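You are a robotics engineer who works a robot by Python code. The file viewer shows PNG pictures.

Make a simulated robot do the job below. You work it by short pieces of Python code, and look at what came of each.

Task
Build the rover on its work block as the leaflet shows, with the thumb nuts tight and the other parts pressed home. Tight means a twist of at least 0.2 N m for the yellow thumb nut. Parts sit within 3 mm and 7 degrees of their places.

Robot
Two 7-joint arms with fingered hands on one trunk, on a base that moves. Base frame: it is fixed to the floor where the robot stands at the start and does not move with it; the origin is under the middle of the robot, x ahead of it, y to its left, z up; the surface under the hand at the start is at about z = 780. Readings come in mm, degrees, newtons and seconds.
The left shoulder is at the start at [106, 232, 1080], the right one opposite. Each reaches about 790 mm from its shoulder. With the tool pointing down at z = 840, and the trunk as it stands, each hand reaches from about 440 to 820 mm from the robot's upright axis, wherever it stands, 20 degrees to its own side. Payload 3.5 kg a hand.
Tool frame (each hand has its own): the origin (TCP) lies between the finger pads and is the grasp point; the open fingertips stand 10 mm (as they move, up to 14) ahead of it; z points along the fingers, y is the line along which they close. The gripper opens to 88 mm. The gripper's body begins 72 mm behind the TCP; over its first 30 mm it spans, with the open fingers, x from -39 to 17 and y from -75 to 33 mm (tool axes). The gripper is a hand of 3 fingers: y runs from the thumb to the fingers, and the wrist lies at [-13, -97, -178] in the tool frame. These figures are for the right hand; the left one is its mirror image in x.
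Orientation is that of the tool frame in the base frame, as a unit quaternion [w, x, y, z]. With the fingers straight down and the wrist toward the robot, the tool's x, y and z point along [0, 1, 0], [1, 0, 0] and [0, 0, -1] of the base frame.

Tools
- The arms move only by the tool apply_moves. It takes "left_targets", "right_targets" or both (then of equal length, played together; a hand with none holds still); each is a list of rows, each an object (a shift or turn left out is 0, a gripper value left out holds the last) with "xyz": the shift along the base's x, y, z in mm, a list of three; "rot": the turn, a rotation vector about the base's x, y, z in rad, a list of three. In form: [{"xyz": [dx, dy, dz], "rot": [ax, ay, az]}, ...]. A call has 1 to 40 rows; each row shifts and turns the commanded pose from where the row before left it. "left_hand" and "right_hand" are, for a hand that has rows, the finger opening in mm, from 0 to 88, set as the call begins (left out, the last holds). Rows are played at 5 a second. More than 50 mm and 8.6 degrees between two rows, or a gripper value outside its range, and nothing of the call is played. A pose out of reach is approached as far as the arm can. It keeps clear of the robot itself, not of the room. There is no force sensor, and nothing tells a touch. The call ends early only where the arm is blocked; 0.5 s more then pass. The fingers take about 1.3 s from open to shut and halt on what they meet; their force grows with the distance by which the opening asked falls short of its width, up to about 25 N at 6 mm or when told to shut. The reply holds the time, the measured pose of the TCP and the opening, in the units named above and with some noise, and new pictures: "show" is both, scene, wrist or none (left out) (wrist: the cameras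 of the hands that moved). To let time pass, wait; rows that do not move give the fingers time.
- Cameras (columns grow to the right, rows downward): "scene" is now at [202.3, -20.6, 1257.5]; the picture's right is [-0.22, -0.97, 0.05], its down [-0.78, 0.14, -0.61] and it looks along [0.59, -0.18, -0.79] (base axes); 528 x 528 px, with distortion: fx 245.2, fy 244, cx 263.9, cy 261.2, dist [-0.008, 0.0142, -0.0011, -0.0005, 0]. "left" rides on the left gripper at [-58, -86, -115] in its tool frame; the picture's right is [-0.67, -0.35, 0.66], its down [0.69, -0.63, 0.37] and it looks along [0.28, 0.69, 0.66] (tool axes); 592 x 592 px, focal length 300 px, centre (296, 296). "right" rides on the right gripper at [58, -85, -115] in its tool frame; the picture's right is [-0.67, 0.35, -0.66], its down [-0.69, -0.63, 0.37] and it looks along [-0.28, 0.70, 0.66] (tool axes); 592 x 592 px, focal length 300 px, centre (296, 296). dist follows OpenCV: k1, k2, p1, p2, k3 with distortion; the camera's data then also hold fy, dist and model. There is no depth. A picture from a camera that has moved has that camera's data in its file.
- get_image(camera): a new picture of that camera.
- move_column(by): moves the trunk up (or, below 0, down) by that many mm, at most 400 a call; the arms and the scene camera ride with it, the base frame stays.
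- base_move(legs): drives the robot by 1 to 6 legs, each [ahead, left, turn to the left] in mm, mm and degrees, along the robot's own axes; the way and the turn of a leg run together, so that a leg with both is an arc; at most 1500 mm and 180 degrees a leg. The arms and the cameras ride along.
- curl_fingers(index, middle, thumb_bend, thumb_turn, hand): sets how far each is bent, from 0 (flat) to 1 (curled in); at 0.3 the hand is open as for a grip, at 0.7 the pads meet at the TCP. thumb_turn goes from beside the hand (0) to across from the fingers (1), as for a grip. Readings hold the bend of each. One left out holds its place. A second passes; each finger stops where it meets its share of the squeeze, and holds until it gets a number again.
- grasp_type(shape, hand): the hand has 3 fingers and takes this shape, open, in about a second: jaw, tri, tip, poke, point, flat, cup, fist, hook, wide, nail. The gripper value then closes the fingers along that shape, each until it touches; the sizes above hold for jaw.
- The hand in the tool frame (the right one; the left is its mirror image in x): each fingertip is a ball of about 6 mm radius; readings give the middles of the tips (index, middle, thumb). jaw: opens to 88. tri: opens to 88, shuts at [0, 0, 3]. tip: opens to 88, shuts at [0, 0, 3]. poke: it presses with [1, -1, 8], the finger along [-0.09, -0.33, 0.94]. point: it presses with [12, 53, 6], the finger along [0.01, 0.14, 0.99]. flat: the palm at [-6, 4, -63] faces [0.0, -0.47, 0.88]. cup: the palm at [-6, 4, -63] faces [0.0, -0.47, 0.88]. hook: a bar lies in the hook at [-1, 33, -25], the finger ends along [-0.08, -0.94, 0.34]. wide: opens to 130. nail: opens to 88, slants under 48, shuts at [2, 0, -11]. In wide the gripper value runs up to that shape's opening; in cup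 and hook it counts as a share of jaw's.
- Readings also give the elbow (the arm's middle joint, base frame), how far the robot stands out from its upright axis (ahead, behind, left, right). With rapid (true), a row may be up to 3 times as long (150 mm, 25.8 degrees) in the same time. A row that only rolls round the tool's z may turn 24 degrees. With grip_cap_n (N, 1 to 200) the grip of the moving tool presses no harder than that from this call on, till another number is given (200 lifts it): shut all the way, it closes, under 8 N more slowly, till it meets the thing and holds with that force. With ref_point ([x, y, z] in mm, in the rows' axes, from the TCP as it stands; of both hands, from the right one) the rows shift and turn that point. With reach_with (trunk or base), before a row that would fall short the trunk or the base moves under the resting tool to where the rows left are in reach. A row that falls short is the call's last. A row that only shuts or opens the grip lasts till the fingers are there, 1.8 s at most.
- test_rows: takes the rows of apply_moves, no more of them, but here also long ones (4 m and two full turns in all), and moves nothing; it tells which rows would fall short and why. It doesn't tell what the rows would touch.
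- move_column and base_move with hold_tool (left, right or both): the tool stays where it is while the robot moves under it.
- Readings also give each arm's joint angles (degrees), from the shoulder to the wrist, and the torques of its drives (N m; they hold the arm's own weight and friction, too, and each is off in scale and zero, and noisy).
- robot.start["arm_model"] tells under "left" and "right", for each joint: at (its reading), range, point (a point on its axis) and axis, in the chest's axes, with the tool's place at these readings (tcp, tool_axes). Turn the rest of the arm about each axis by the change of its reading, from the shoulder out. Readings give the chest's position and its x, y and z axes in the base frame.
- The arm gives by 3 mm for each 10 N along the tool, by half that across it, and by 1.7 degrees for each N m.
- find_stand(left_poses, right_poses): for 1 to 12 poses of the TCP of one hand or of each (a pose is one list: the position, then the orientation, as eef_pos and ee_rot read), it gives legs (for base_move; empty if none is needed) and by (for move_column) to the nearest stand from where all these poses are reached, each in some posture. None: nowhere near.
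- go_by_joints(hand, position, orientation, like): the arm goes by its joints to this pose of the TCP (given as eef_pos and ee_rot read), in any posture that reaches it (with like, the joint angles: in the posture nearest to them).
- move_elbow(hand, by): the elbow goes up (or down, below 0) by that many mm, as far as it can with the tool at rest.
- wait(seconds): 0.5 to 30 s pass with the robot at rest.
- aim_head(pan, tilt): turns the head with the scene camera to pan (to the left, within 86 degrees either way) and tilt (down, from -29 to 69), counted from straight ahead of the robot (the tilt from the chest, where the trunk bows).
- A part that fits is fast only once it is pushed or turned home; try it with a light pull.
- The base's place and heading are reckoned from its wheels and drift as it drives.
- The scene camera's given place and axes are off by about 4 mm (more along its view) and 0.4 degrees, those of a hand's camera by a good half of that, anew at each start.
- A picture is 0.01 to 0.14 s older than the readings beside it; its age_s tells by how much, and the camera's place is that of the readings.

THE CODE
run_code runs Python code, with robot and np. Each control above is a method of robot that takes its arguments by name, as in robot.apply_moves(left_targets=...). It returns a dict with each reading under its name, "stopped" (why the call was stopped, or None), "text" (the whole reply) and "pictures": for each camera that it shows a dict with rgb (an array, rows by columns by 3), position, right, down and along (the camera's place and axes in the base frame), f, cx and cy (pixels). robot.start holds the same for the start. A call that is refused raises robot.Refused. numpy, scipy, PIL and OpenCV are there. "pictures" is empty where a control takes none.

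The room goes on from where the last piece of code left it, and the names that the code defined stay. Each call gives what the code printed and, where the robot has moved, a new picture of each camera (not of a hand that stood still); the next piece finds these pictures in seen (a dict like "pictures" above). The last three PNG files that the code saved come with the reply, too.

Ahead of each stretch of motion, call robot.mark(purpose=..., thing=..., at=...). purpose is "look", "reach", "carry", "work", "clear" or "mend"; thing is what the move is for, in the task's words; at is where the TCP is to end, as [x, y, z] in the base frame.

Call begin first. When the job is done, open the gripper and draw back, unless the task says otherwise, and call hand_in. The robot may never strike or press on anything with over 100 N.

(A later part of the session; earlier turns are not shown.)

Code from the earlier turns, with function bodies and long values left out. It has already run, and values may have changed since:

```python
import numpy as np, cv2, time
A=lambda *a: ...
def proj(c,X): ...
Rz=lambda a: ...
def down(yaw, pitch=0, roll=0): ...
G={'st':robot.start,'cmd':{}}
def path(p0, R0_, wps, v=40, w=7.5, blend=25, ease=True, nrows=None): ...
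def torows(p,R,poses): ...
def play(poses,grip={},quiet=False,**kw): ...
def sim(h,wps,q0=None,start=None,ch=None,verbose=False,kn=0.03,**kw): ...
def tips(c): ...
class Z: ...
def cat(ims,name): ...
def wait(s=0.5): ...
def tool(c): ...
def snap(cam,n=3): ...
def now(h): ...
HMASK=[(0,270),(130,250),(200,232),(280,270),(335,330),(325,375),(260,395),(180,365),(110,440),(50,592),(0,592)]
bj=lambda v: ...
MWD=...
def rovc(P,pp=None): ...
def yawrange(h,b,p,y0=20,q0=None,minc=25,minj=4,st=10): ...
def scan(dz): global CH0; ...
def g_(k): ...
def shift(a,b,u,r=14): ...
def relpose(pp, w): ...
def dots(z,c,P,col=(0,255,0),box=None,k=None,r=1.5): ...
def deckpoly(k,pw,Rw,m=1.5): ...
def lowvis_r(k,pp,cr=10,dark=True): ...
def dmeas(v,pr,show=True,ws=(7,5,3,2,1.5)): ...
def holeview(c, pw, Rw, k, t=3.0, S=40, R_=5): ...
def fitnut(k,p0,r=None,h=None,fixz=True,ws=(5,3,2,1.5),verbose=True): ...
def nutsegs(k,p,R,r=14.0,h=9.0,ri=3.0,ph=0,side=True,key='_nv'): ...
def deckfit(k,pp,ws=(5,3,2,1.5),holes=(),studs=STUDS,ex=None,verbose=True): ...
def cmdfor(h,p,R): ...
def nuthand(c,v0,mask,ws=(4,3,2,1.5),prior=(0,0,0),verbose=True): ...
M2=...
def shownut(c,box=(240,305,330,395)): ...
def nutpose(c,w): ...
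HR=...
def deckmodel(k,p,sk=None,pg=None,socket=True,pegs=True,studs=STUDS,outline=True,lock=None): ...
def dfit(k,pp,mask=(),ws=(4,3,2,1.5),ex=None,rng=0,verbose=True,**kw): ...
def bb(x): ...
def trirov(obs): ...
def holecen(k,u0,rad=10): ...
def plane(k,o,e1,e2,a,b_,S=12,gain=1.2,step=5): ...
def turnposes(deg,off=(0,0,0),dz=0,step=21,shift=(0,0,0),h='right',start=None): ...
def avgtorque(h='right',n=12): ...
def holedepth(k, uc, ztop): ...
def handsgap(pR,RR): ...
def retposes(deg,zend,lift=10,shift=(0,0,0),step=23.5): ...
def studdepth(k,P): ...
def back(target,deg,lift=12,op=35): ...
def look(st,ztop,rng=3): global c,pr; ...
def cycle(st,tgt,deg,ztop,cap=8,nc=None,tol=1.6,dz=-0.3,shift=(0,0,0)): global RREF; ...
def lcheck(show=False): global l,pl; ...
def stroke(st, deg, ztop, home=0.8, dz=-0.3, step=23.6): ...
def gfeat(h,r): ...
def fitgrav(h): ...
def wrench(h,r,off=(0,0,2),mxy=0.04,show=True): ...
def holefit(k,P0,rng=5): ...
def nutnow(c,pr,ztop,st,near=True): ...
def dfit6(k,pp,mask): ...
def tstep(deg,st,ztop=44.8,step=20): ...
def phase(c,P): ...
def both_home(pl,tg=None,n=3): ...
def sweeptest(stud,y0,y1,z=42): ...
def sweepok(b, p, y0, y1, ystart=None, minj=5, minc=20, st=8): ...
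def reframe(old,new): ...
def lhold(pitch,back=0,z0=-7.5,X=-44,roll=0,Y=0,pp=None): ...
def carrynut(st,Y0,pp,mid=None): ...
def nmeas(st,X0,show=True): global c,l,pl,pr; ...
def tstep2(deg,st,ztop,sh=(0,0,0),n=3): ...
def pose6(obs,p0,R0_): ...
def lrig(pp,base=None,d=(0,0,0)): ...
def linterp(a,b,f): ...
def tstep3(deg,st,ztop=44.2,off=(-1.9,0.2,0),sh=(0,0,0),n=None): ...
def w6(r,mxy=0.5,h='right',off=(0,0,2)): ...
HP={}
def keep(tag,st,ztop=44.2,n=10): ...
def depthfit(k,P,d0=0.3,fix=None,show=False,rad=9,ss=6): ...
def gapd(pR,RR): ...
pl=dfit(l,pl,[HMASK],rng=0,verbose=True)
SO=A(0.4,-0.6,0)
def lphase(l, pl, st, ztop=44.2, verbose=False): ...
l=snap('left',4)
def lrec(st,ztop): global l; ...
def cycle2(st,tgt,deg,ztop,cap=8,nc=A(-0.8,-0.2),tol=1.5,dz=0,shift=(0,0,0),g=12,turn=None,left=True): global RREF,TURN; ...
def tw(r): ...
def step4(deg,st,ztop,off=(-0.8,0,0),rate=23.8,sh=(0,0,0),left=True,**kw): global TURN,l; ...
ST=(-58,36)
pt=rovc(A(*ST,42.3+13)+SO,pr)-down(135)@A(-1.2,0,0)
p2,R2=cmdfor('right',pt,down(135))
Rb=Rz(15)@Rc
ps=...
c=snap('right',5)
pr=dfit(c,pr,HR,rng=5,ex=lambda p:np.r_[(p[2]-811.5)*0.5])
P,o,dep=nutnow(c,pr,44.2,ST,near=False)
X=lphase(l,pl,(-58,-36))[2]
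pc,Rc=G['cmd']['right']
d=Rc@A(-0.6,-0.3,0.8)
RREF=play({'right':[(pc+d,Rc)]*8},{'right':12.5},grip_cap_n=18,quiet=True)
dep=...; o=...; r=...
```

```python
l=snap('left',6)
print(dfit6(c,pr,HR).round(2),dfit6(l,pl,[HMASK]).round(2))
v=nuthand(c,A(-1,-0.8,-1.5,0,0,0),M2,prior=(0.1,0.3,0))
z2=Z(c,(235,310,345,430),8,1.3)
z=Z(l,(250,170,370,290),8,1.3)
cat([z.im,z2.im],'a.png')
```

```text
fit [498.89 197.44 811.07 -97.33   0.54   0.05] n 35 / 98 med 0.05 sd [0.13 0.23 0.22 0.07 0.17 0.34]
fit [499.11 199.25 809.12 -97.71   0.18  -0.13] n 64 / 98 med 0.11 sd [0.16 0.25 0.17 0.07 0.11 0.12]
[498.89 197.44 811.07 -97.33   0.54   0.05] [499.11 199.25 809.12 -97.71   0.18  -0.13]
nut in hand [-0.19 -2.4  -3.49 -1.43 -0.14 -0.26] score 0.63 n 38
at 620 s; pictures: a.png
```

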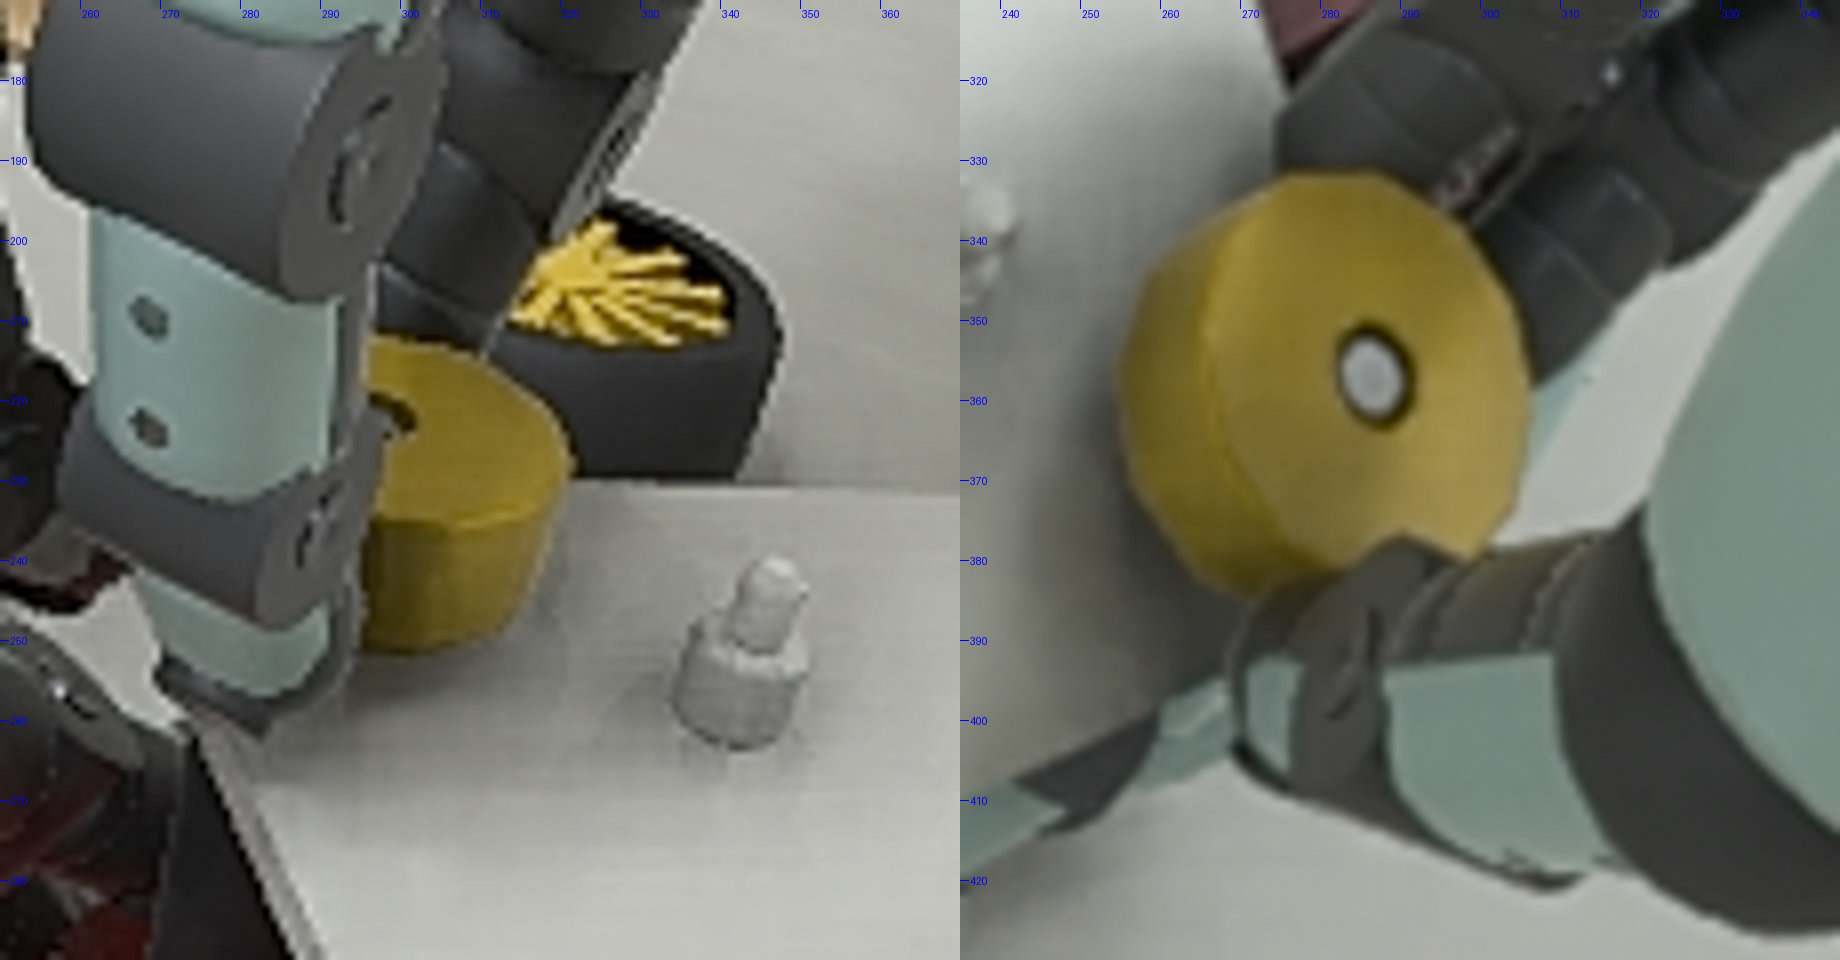

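```python
r=play({'right':[G['cmd']['right']]},{'right':32},grip_cap_n=18);wrench('right',r)
for t in HP:
    if t.startswith('t-36'):
        k_,P_=HP[t];p,R=tool(k_);o=R.T@(P_-p);print(t,o.round(1),proj(k_,P_).round(1),end=' ');nuthand(k_,A(*o,0,0,0),MWD,prior=(0.02,1.0,0))
o,dep=look(ST,44.2);P,_,_=nutnow(c,pr,44.2,ST);print(proj(c,P));v=nuthand(c,A(*o,0,0,0),MWD,prior=(0.02,1.0,0));print(phase(c,P))
```

```text
t=621.5 right p=[539.8 251.7 853. ] ypr=[118.2  -0.2   0.2] err=[1.1 2.4 1.1] rerr=[-0.4 -0.  -0.1] w=32.4 q=[73, 20, -62, 45, 139, -104, -67] stop=None
621.5 F tool [ 0.6 -0.4  1.3] twist 0.014 +- 0.037 res [-1.9  0.1  1.  -0.4  0.1 -0.1 -0.1]
t-36_238 [-0.  -0.  -4.2] [289.6 352.6] nut in hand [ 0.58 -0.82 -5.4  -0.22  0.07 14.73] score 0.41 n 59
t-36_476 [ 0.   0.8 -3. ] [288.5 351.8] nut in hand [ 0.73 -0.16 -4.33 -0.1   0.34 -1.94] score 0.45 n 57
t-36_714 [-0.6  0.8 -1.6] [287.6 353.4] nut in hand [-0.27  0.3  -2.34 -0.22  0.14 25.09] score 0.45 n 57
t-36_952 [ 0.2 -0.1 -1.9] [286.1 353.5] nut in hand [ 0.6  -0.55 -2.63 -0.19  0.16  5.29] score 0.37 n 62
  pr [499.1 198.4 810.9 -97.3] nut in tool [-2.2 -0.1 -2.1] depth (np.float64(0.16), 160) tq [0.3, -0.06, -0.01]
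[289.68 356.69]
nut in hand [-1.29 -1.19 -3.75 -0.28 -0.19  0.29] score 0.48 n 58
(29.0, np.float64(0.07), np.float64(0.2))
at 622 s; pictures: scene, right
```

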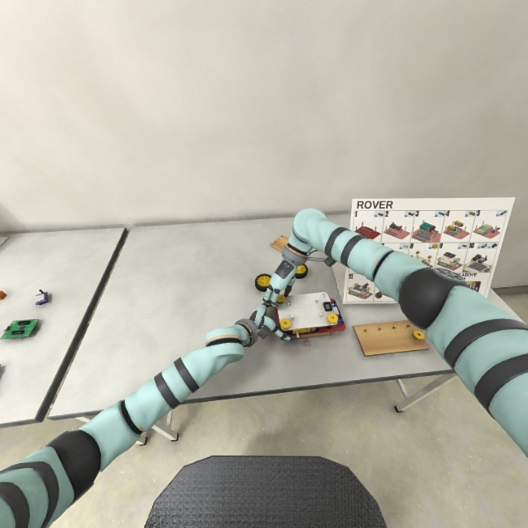

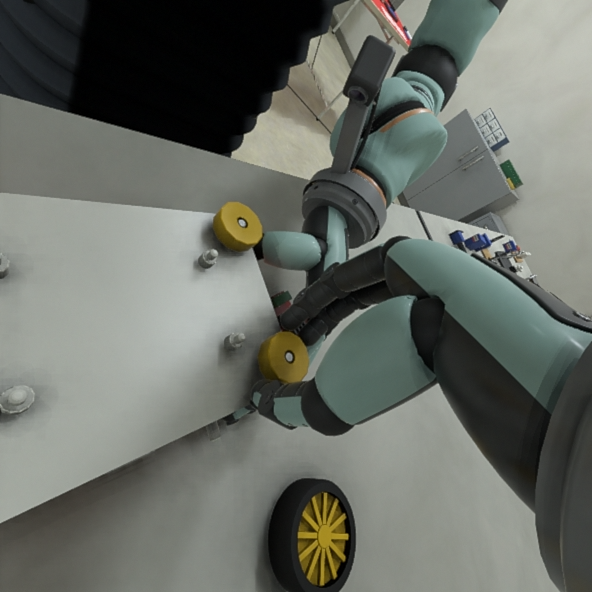

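```python
pc,Rc=G['cmd']['right'];print(pc);d=Rc@A(-0.5,-1.0,-1.3);TURN=0
play({'right':[(pc+d,Rc)]},quiet=True);o,dep=look(ST,44.2);v=nuthand(c,A(*o,0,0,0),MWD,prior=(0.02,1.0,0));print(v[:3]-A(0.5,-0.7,-1.0))
RREF=play({'right':[(pc+d,Rc)]*6},{'right':12},grip_cap_n=18,quiet=True)
o,dep=look(ST,44.2);P=nutnow(c,pr,44.2,ST)[0];print(tw(RREF),RREF['right_gripper_width'],RREF['right_fingertips'],phase(c,P),proj(c,P))
Z(c,(235,310,345,430),8,1.3).save('a.png')
```

```text
[538.69 249.38 851.97]
  pr [498.6 198.2 810.5 -97.2] nut in tool [-1.5  0.3 -1.5] depth (np.float64(0.22), 167) tq [0.55, 0.09, -0.06]
nut in hand [-0.53 -0.89 -3.31 -0.21  0.03  1.48] score 0.47 n 58
[-1.03 -0.19 -2.31]
  pr [498.3 197.8 810.9 -97.1] nut in tool [-2.   1.  -1.3] depth (np.float64(0.11), 138) tq [1.05, 0.45, -0.05]
(np.float64(-0.02), array([-1.3,  2. , -0.3])) 14.6 [[5.7, 11.8, 3.2], [-10.7, 12.8, 2.9], [1.0, -13.2, 1.6]] (0.0, np.float64(0.1), np.float64(0.2)) [289.28 355.06]
at 624 s; pictures: scene, right, a.png
```

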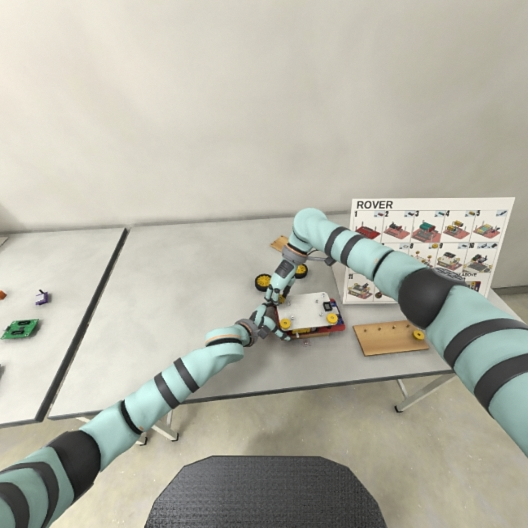

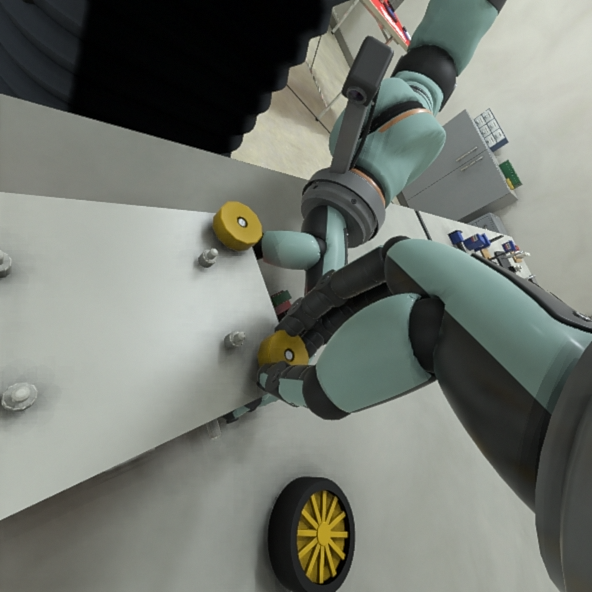

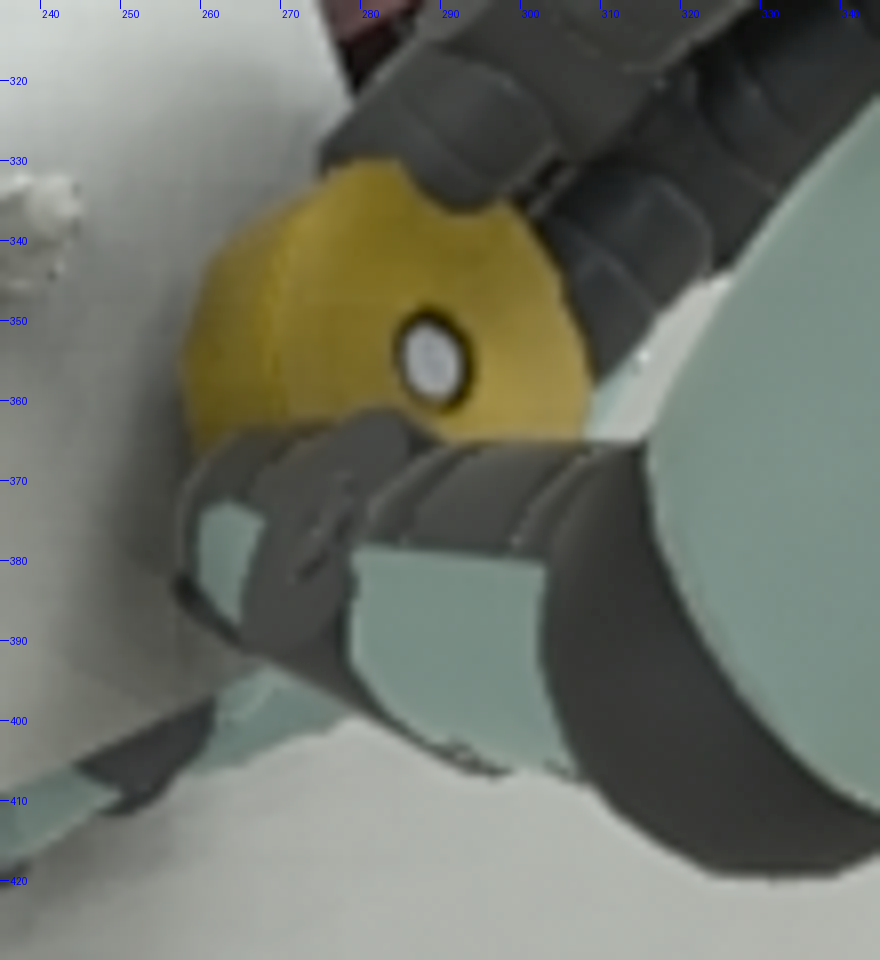

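```python
step4(16,ST,44.2,off=(-1.5,0,0),rate=8,left=False)
for i in range(2):
    r=wait(1.0);r=G['st'];print(r['t'],r['right_gripper_width'],r['right_fingertips'],tw(r))
o,dep=look(ST,44.2);print(phase(c,nutnow(c,pr,44.2,ST)[0]))
```

```text
TURN 16 yaw 102 twist 0.03 [-4.   2.2 -1.7] w 14.6 thumb [-4.1, -12.8, 2.3]
  pr [498.7 196.9 810.  -97.1] nut in tool [-3.7  0.9 -1.5] depth (np.float64(0.0), 122) tq [1.02, 1.06, -0.05]
  right phase (15.0, np.float64(0.12), np.float64(0.21)) depth 0.446 rt 2.13 rh 3.26 blur 0.52 sharp 0.18 xy [0.02 0.26] rms 4.3 tan 0.94
626.2 14.9 [[5.6, 12.2, 2.9], [-9.0, 14.4, 2.6], [-2.7, -13.1, 2.5]] (np.float64(0.16), array([-2.6,  2.9, -0.8]))
627.2 14.9 [[5.0, 13.4, 3.2], [-9.1, 13.0, 2.9], [-0.5, -12.6, 2.1]] (np.float64(0.21), array([ 3.6,  2.6, -2.1]))
  pr [499.8 197.1 810.8 -97.2] nut in tool [-1.6  0.7 -1.1] depth (np.float64(0.16), 128) tq [1.4, 0.23, 0.24]
(15.0, np.float64(0.11), np.float64(0.23))
at 627 s; pictures: scene, right
```

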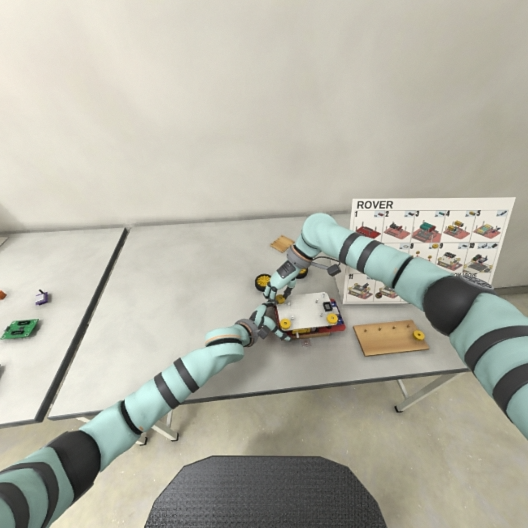

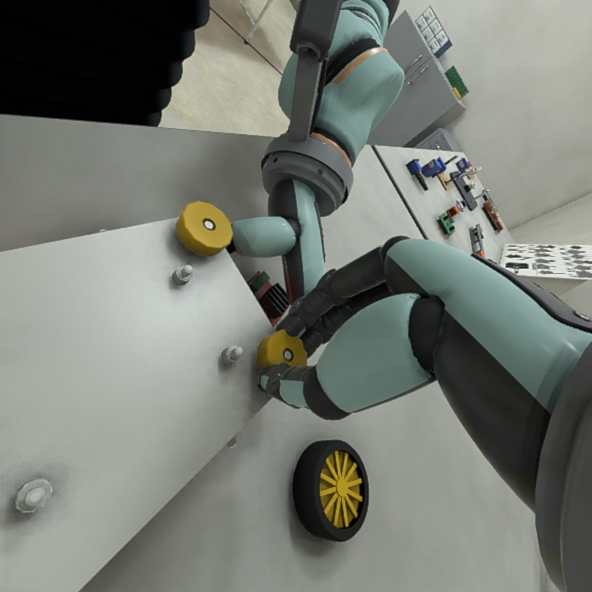

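```python
step4(12,ST,44.2,off=(-1.5,0,0),rate=6,sh=(-0.3,0,0),left=True)
for i in range(2):
    r=wait(1.0);r=G['st'];print(r['t'],r['right_gripper_width'],r['right_fingertips'],tw(r))
o,dep=look(ST,44.2);print(phase(c,nutnow(c,pr,44.2,ST)[0]));lrec(ST,44.2)
```

```text
TURN 28 yaw 90 twist 0.21 [ 6.4  1.7 -2.7] w 15.0 thumb [-2.1, -12.6, 2.6]
  pr [499.3 197.4 810.  -97.4] nut in tool [-1.2  0.8 -1.2] depth (np.float64(0.11), 116) tq [1.7, 0.0, 0.29]
  right phase (26.0, np.float64(0.11), np.float64(0.19)) depth 0.351 rt 2.13 rh 3.26 blur 0.53 sharp 0.07 xy [0.16 0.11] rms 4.0 tan 0.93
  TURN 28 phase 25.1 phase+turn 23.1 0.64 [-58.86  35.25  45.74]
  left depth 0.459 rt 1.96 rh 3.27 blur 0.13 sharp 1.74 xy [ 0.47 -0.34] rms 24.0 tan 2.09
629.2 15.1 [[5.0, 13.4, 3.2], [-10.2, 13.3, 3.2], [-2.1, -12.6, 2.6]] (np.float64(0.23), array([ 5.6,  2.1, -2. ]))
630.2 15.1 [[5.0, 13.4, 3.2], [-10.2, 13.3, 3.2], [-2.1, -12.6, 2.6]] (np.float64(0.23), array([ 5.9,  2.2, -2.2]))
  pr [499.4 197.3 810.1 -97.2] nut in tool [-1.4  0.9 -1.3] depth (np.float64(0.11), 128) tq [1.63, 0.11, 0.3]
(27.0, np.float64(0.11), np.float64(0.19))
  TURN 28 phase 2.5 phase+turn 0.5 0.65 [-58.83  35.24  45.7 ]
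at 630 s; pictures: scene, right
```

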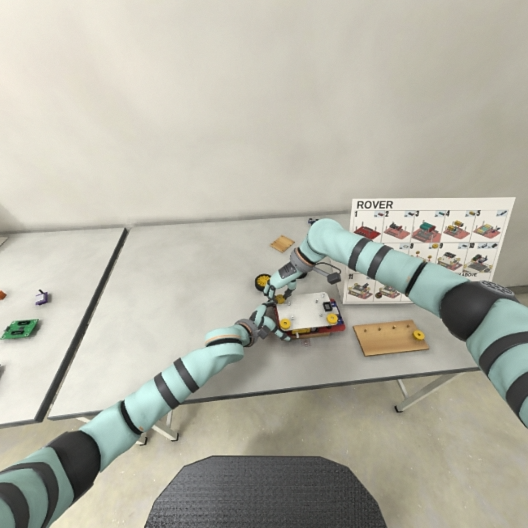

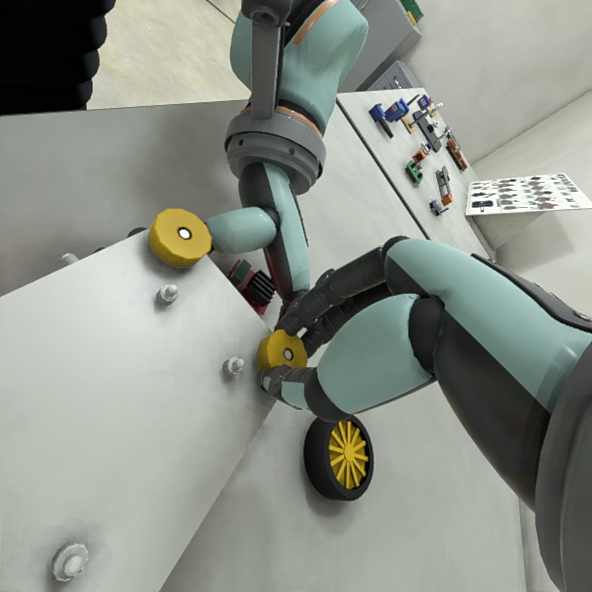

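```python
pc,Rc=G['cmd']['right'];d=Rc@A(-0.8,0,0.2)
r=play({'right':[(pc+d,Rc)]*6},{'right':8.8},grip_cap_n=20,quiet=True);print(r['t'],r['right_gripper_width'],r['right_fingertips'],tw(r))
o,dep=look(ST,44.2);P=nutnow(c,pr,44.2,ST)[0];print(phase(c,P),proj(c,P))
Z(c,(235,310,345,430),8,1.3).save('a.png')
```

```text
631.6 13.5 [[4.8, 12.2, 2.3], [-10.4, 12.3, 1.7], [-0.5, -13.1, 2.5]] (np.float64(0.24), array([ 4. ,  2.8, -2.1]))
  pr [499.3 197.7 810.4 -97.2] nut in tool [-0.7  0.6 -1.3] depth (np.float64(-0.05), 123) tq [1.59, 0.4, 0.27]
(25.0, np.float64(0.11), np.float64(0.21)) [287.09 353.88]
at 632 s; pictures: scene, a.png
```

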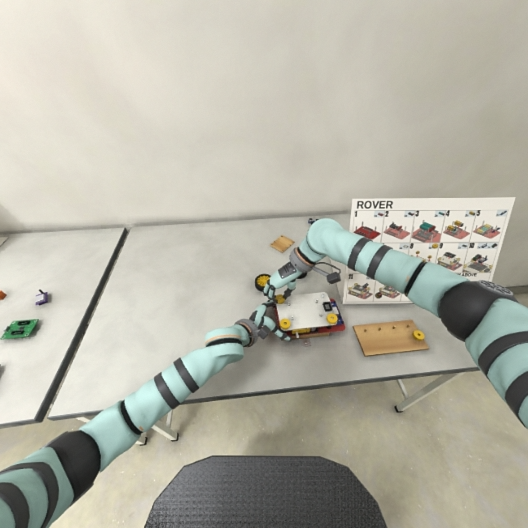

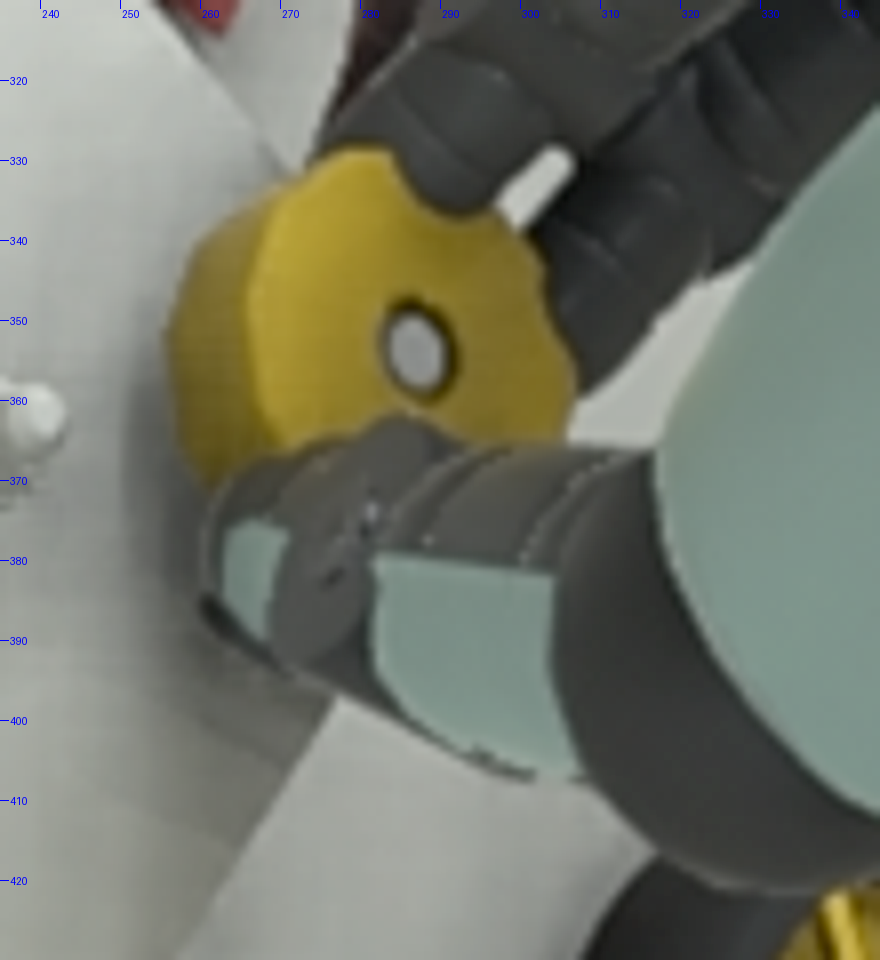

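```python
l0=snap('left',6)
step4(10,ST,44.2,off=(-1.0,0.3,0),rate=5,sh=(-0.3,0,0),left=False)
for i in range(2):
    r=wait(0.8);r=G['st'];print(r['t'],r['right_gripper_width'],r['right_fingertips'],tw(r))
o,dep=look(ST,44.2);print(phase(c,nutnow(c,pr,44.2,ST)[0]));l1=snap('left',6)
cat([Z(k_,(255,190,335,270),8,1.3).im for k_ in (l0,l1)],'a.png')
```

```text
TURN 38 yaw 80 twist 0.34 [ 3.7  3.9 -0.5] w 13.6 thumb [-0.5, -13.1, 2.5]
  pr [498.8 198.1 811.3 -97.3] nut in tool [-0.3  0.5 -1.5] depth (np.float64(0.16), 112) tq [1.56, 0.79, 0.34]
  right phase (2.0, np.float64(0.11), np.float64(0.21)) depth 0.273 rt 2.13 rh 3.26 blur 0.65 sharp 0.49 xy [ 0.16 -0.05] rms 5.1 tan 0.93
633.2 13.6 [[4.8, 12.2, 2.3], [-8.7, 11.6, 3.5], [-0.5, -13.1, 2.5]] (np.float64(0.31), array([ 3.6,  4.1, -0.4]))
634.0 13.6 [[4.8, 12.2, 2.3], [-8.7, 11.6, 3.5], [-0.5, -13.1, 2.5]] (np.float64(0.32), array([ 3.6,  3.7, -0.8]))
  pr [498.9 198.1 811.2 -97.3] nut in tool [-0.2  0.5 -1.5] depth (np.float64(0.16), 117) tq [1.6, 0.75, 0.33]
(2.0, np.float64(0.11), np.float64(0.22))
at 634 s; pictures: scene, right, a.png
```

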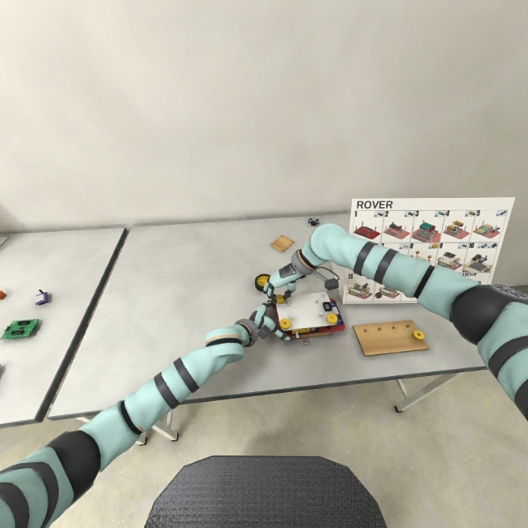

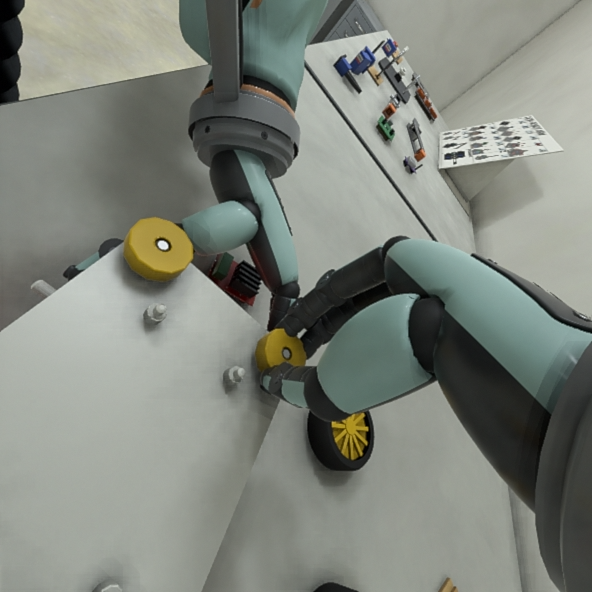

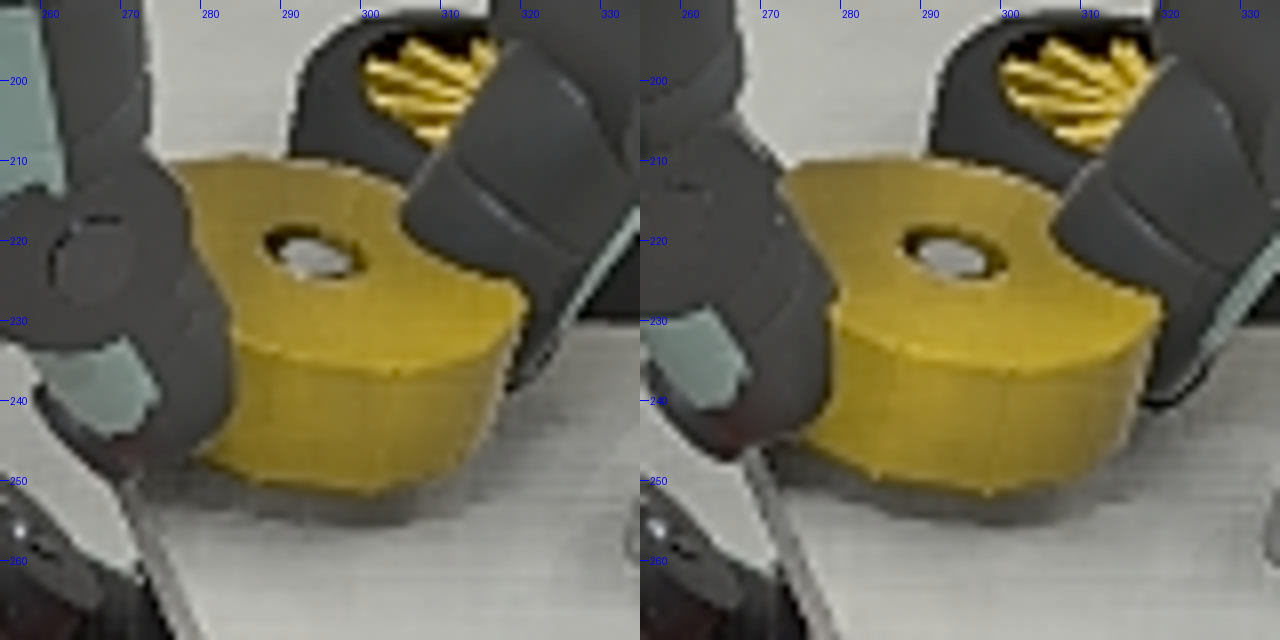

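```python
step4(8,ST,44.2,off=(-0.6,0.3,0),rate=4,sh=(0,-0.3,0),left=False)
r=wait(0.8);r=G['st'];print(r['t'],r['right_gripper_width'],r['right_fingertips'],tw(r))
l0=snap('left',6)
cat([Z(k_,(255,190,335,270),8,1.3).im for k_ in (l1,l0)],'a.png');lcheck()
```

```text
TURN 46 yaw 72 twist 0.36 [ 3.1  2.5 -1.4] w 13.6 thumb [-1.8, -13.3, 2.6]
  pr [498.8 198.  810.3 -97.4] nut in tool [ 0.1  0.4 -1.6] depth (np.float64(0.11), 117) tq [1.3, 0.86, 0.34]
  right phase (3.0, np.float64(0.12), np.float64(0.21)) depth 0.307 rt 2.13 rh 3.26 blur 0.56 sharp 0.30 xy [ 0.19 -0.06] rms 4.6 tan 0.93
635.5 13.6 [[4.8, 12.2, 2.3], [-8.7, 11.6, 3.5], [-1.8, -13.3, 2.6]] (np.float64(0.31), array([ 3.2,  1.8, -2. ]))
  pl [499.3 199.5 808.8 -97.9] off [ 1.7  0.7 -0.2] left tips [[-47.4, 55.4, -4.2], [-54.9, 47.1, -18.3], [-47.0, -54.3, -1.0]] err [-0.9  3.9  3.3]
at 635 s; pictures: scene, right, a.png
```

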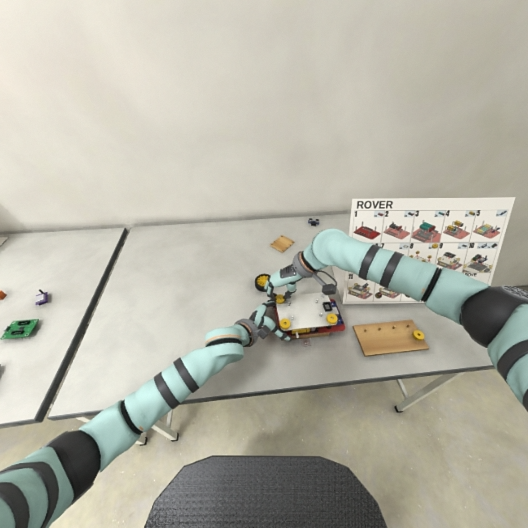

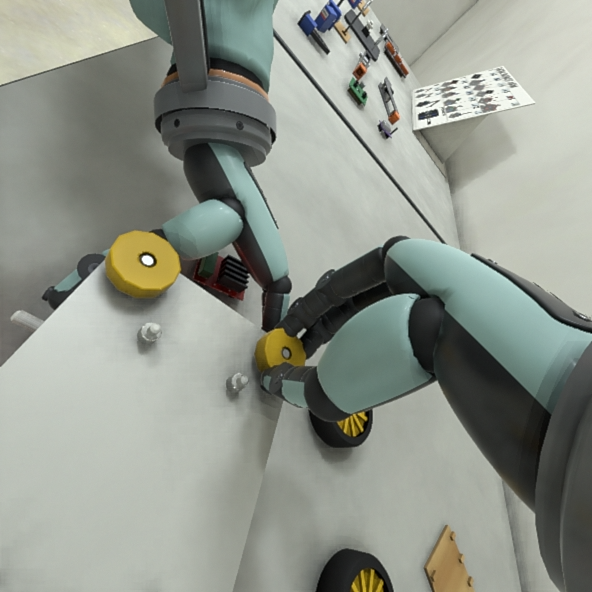

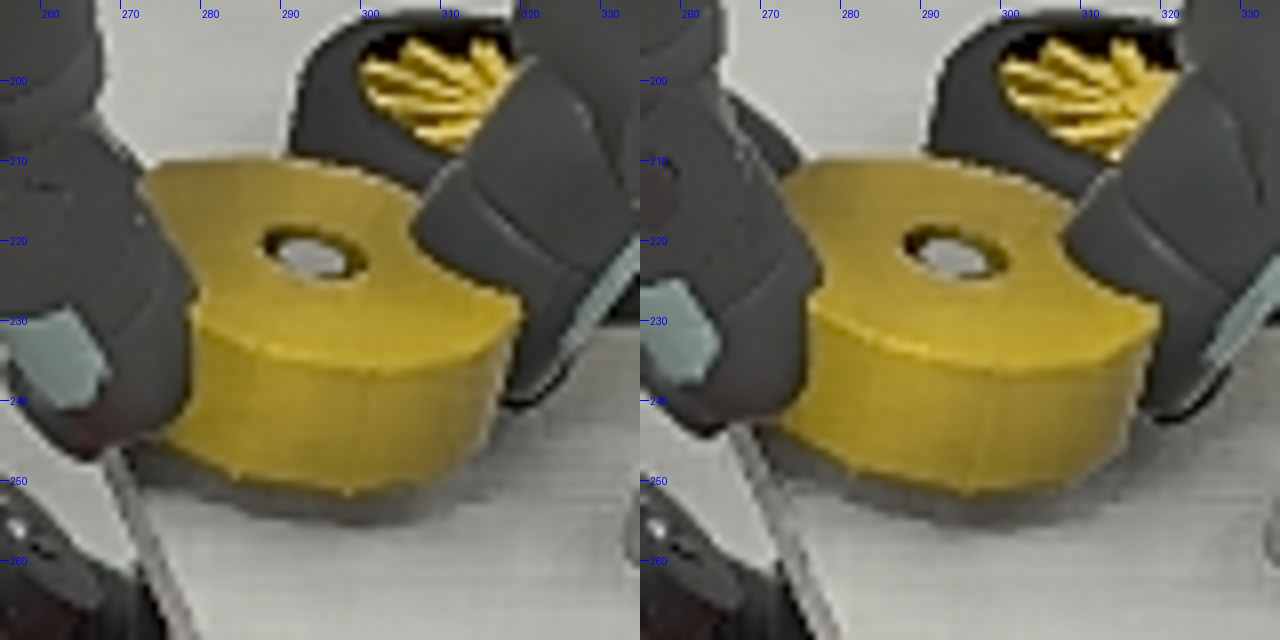

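```python
pc,Rc=G['cmd']['right'];Rt=down(150);N4=A(378.6,-76.6,801.1);pt=N4-Rt@A(-0.3,-0.2,-3.7)
robot.mark(purpose='reach',thing='thumb nut',at=list(pt))
p2,R2=cmdfor('right',pt+A(0,0,22),Rt)
wr=[(pc+A(0,0,24),Rc),((pc*0.25+p2*0.75)*A(1,1,0)+A(0,0,872),Rz(65)@Rc),(p2+A(0,0,12),R2),(p2,R2)]
sim('right',wr,blend=20);ps=[(pc,Rc)]*3+path(pc,Rc,wr,v=40,blend=16)
print(robot.test_rows(right_targets=torows(pc,Rc,ps))['text'].split('right fingertips')[0],len(ps))
r=play({'right':ps[:6]},{'right':31},quiet=True);r=play({'right':ps[6:]},{'right':41})
c=snap('right',5);Ph=holefit(c,N4,rng=7);p,R=tool(c);o=R.T@(Ph-p);print('nut in tool',o.round(1),Ph);v=nuthand(c,A(*o,0,0,0),MWD,prior=(0.02,1.0,0))
bx=(200,300,330,430);z=Z(c,bx,7,1.2)
for s_ in G['segs']: dots(z,c,s_[0],(255,0,0),box=bx,k=7)
z.save('a.png')
```

```text
sim right rows 14 ok True clear leaf/wall/table [ 74. 410.  84.] jointmargin 11 q [  55.   55.  -58.   57.  145. -135. -104.] elbow [ 198.  -70. 1088.]
every row is in reach
 17
t=641.2 right p=[378.5 -76.7 819.3] ypr=[149.4  -0.2   0.2] err=[ 1.6  2.1 -0.2] rerr=[-0.2 -0.  -0.2] w=41.3 q=[55, 56, -58, 59, 145, -134, -102] stop=None
nut in tool [ 0.5  0.5 18.2] [377.78 -76.95 801.1 ]
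nut in hand [ 0.77 -0.01 17.18  0.01  0.04 -6.5 ] score 0.36 n 60
at 641 s; pictures: scene, right, a.png
```

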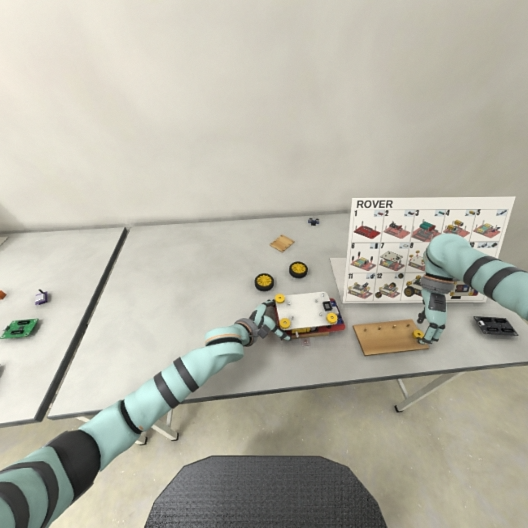

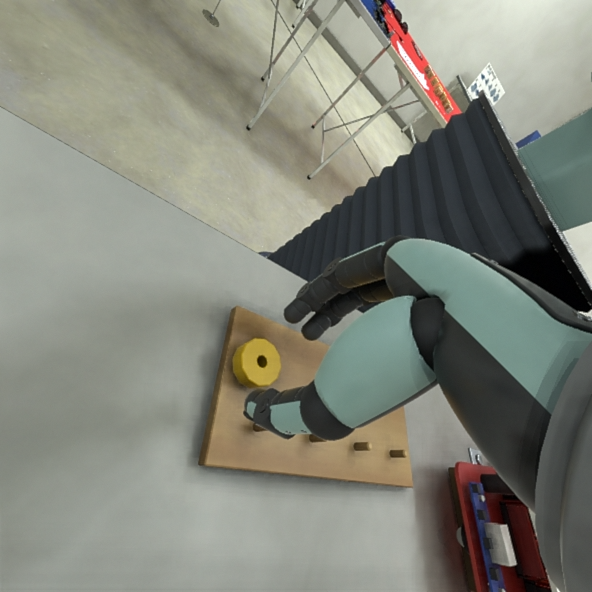

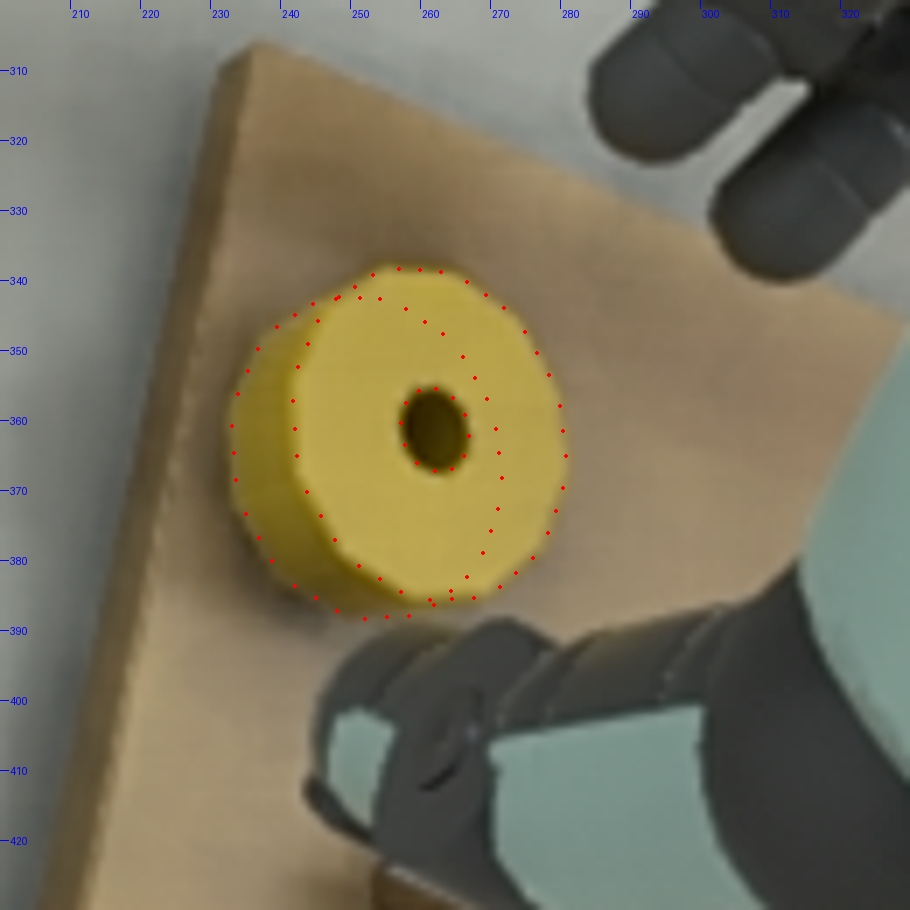

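```python
pc,Rc=G['cmd']['right'];d=Rc@A(0.7,0.7,0)
r=play({'right':[(pc+d*0.5+A(0,0,-4),Rc),(pc+d+A(0,0,-11),Rc),(pc+d+A(0,0,-18),Rc),(pc+d+A(0,0,-21.7),Rc)]});wrench('right',r)
c=snap('right',4);Ph=holefit(c,Ph,rng=4);p,R=tool(c);o=R.T@(Ph-p);v=nuthand(c,A(*o,0,0,0),MWD,prior=(0.02,1.0,0))
if np.linalg.norm(v[:2]-A(0.3,-0.7))<2.0:
    r=play({'right':[G['cmd']['right']]},{'right':12},grip_cap_n=8)
    pc,Rc=G['cmd']['right'];ST=(58,36)
    robot.mark(purpose='carry',thing='thumb nut',at=list(rovc((*ST,44),pr)))
    r=play({'right':[(pc+A(0,0,z),Rc) for z in (2,6,13,20)]},grip_cap_n=9)
    c=snap('right',6);VN=nuthand(c,A(0.3,-0.6,-4,0,0,8),M2,prior=(0.3,0.1,0))
    bx=(235,290,345,410);z=Z(c,bx,7,1.2)
    for s_ in G['segs']: dots(z,c,s_[0],(255,0,0),box=bx,k=7)
    z.save('a.png')
    ps,pt=carrynut(ST,72,pr);print(len(ps),pt)
```

```text
t=642.3 right p=[377.7 -77.9 797.7] ypr=[149.4  -0.2   0.2] err=[ 1.8  1.1 -0.1] rerr=[-0.2 -0.1 -0.2] w=41.3 q=[53, 53, -57, 55, 141, -133, -106] stop=None
642.3 F tool [ 0.2 -1.1  0.5] twist 0.021 +- 0.035 res [-1.8  1.7  0.4  1.1 -0.   0.5 -0.3]
nut in hand [ 0.06 -1.33 -4.26 -0.05  0.13 -6.9 ] score 0.41 n 60
t=643.6 right p=[377.7 -78.3 798. ] ypr=[149.4  -0.3   0.2] err=[1.8 0.8 0.2] rerr=[-0.3 -0.1 -0.2] w=21.5 q=[53, 53, -57, 55, 141, -132, -106] stop=None
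t=644.8 right p=[377.3 -77.5 817.9] ypr=[149.4  -0.3   0.2] err=[1.4 1.6 0.2] rerr=[-0.3 -0.2 -0.2] w=21.0 q=[54, 56, -58, 59, 145, -134, -103] stop=None
nut in hand [-0.07 -0.06 -4.58  0.61  1.72 27.21] score 0.59 n 44
sim right rows 14 ok True clear leaf/wall/table [ 80. 421.  99.] jointmargin 10 q [ 56.  46. -50.  76. 120. -77. -38.] elbow [ 230.  -37. 1068.]
every row is in reach

14 [526.33 135.56 864.76]
at 645 s; pictures: scene, right, a.png
```

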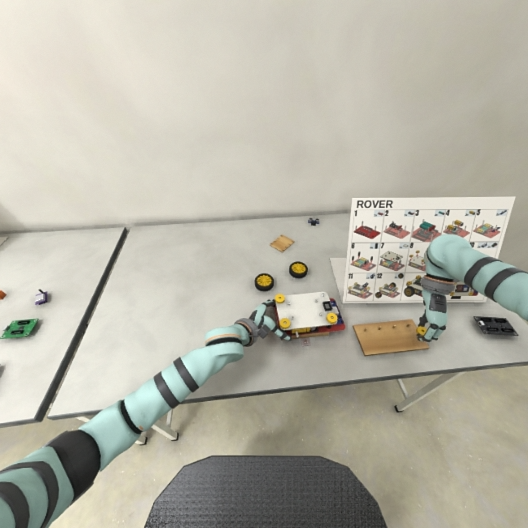

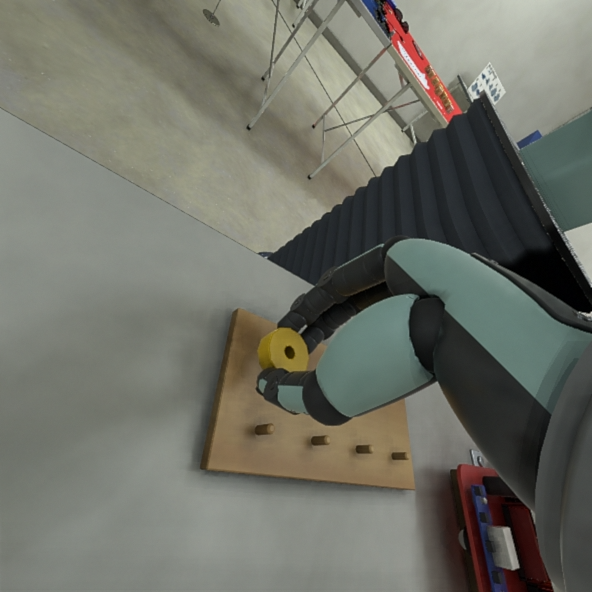

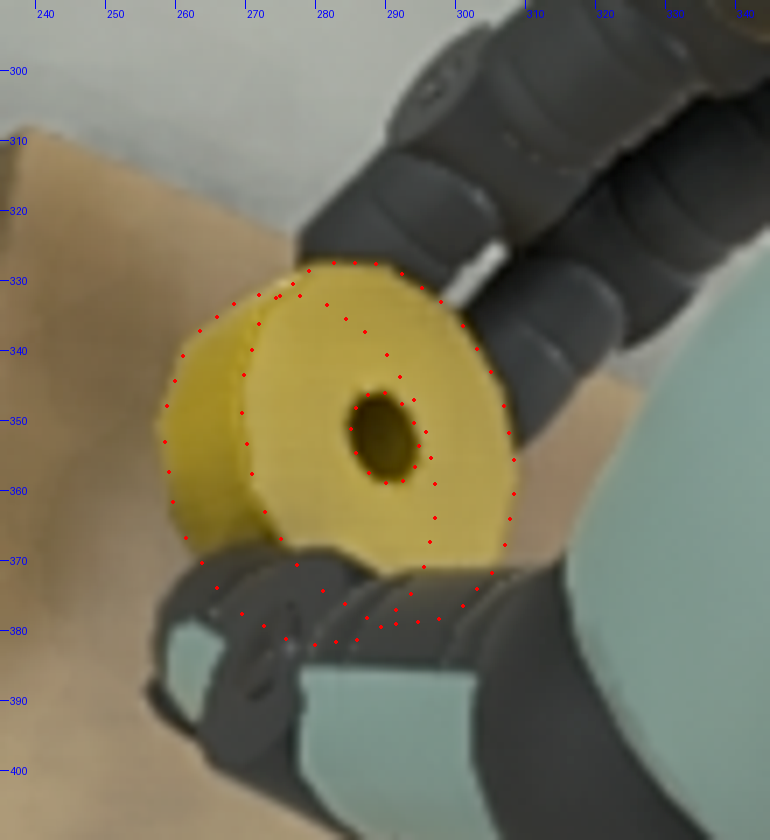

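```python
SO=A(0.2,-0.4,0)
r=play({'right':ps})
X=nmeas(ST,59)
```

```text
t=648.1 right p=[528.1 135.5 866.4] ypr=[72.3  0.2  0.1] err=[3.2 1.5 1.8] rerr=[0.  0.3 0.1] w=19.3 q=[61, 48, -59, 76, 124, -72, -41] stop=None
pr [498.3 194.8 813.1 -97.3] 76 pl [499.4 199.5 809.  -97.8] offset [-3.55  1.43 56.83] [0.03, 0.03] right only [-3.12  0.99 57.44]
at 648 s; pictures: scene, right, a.png
```

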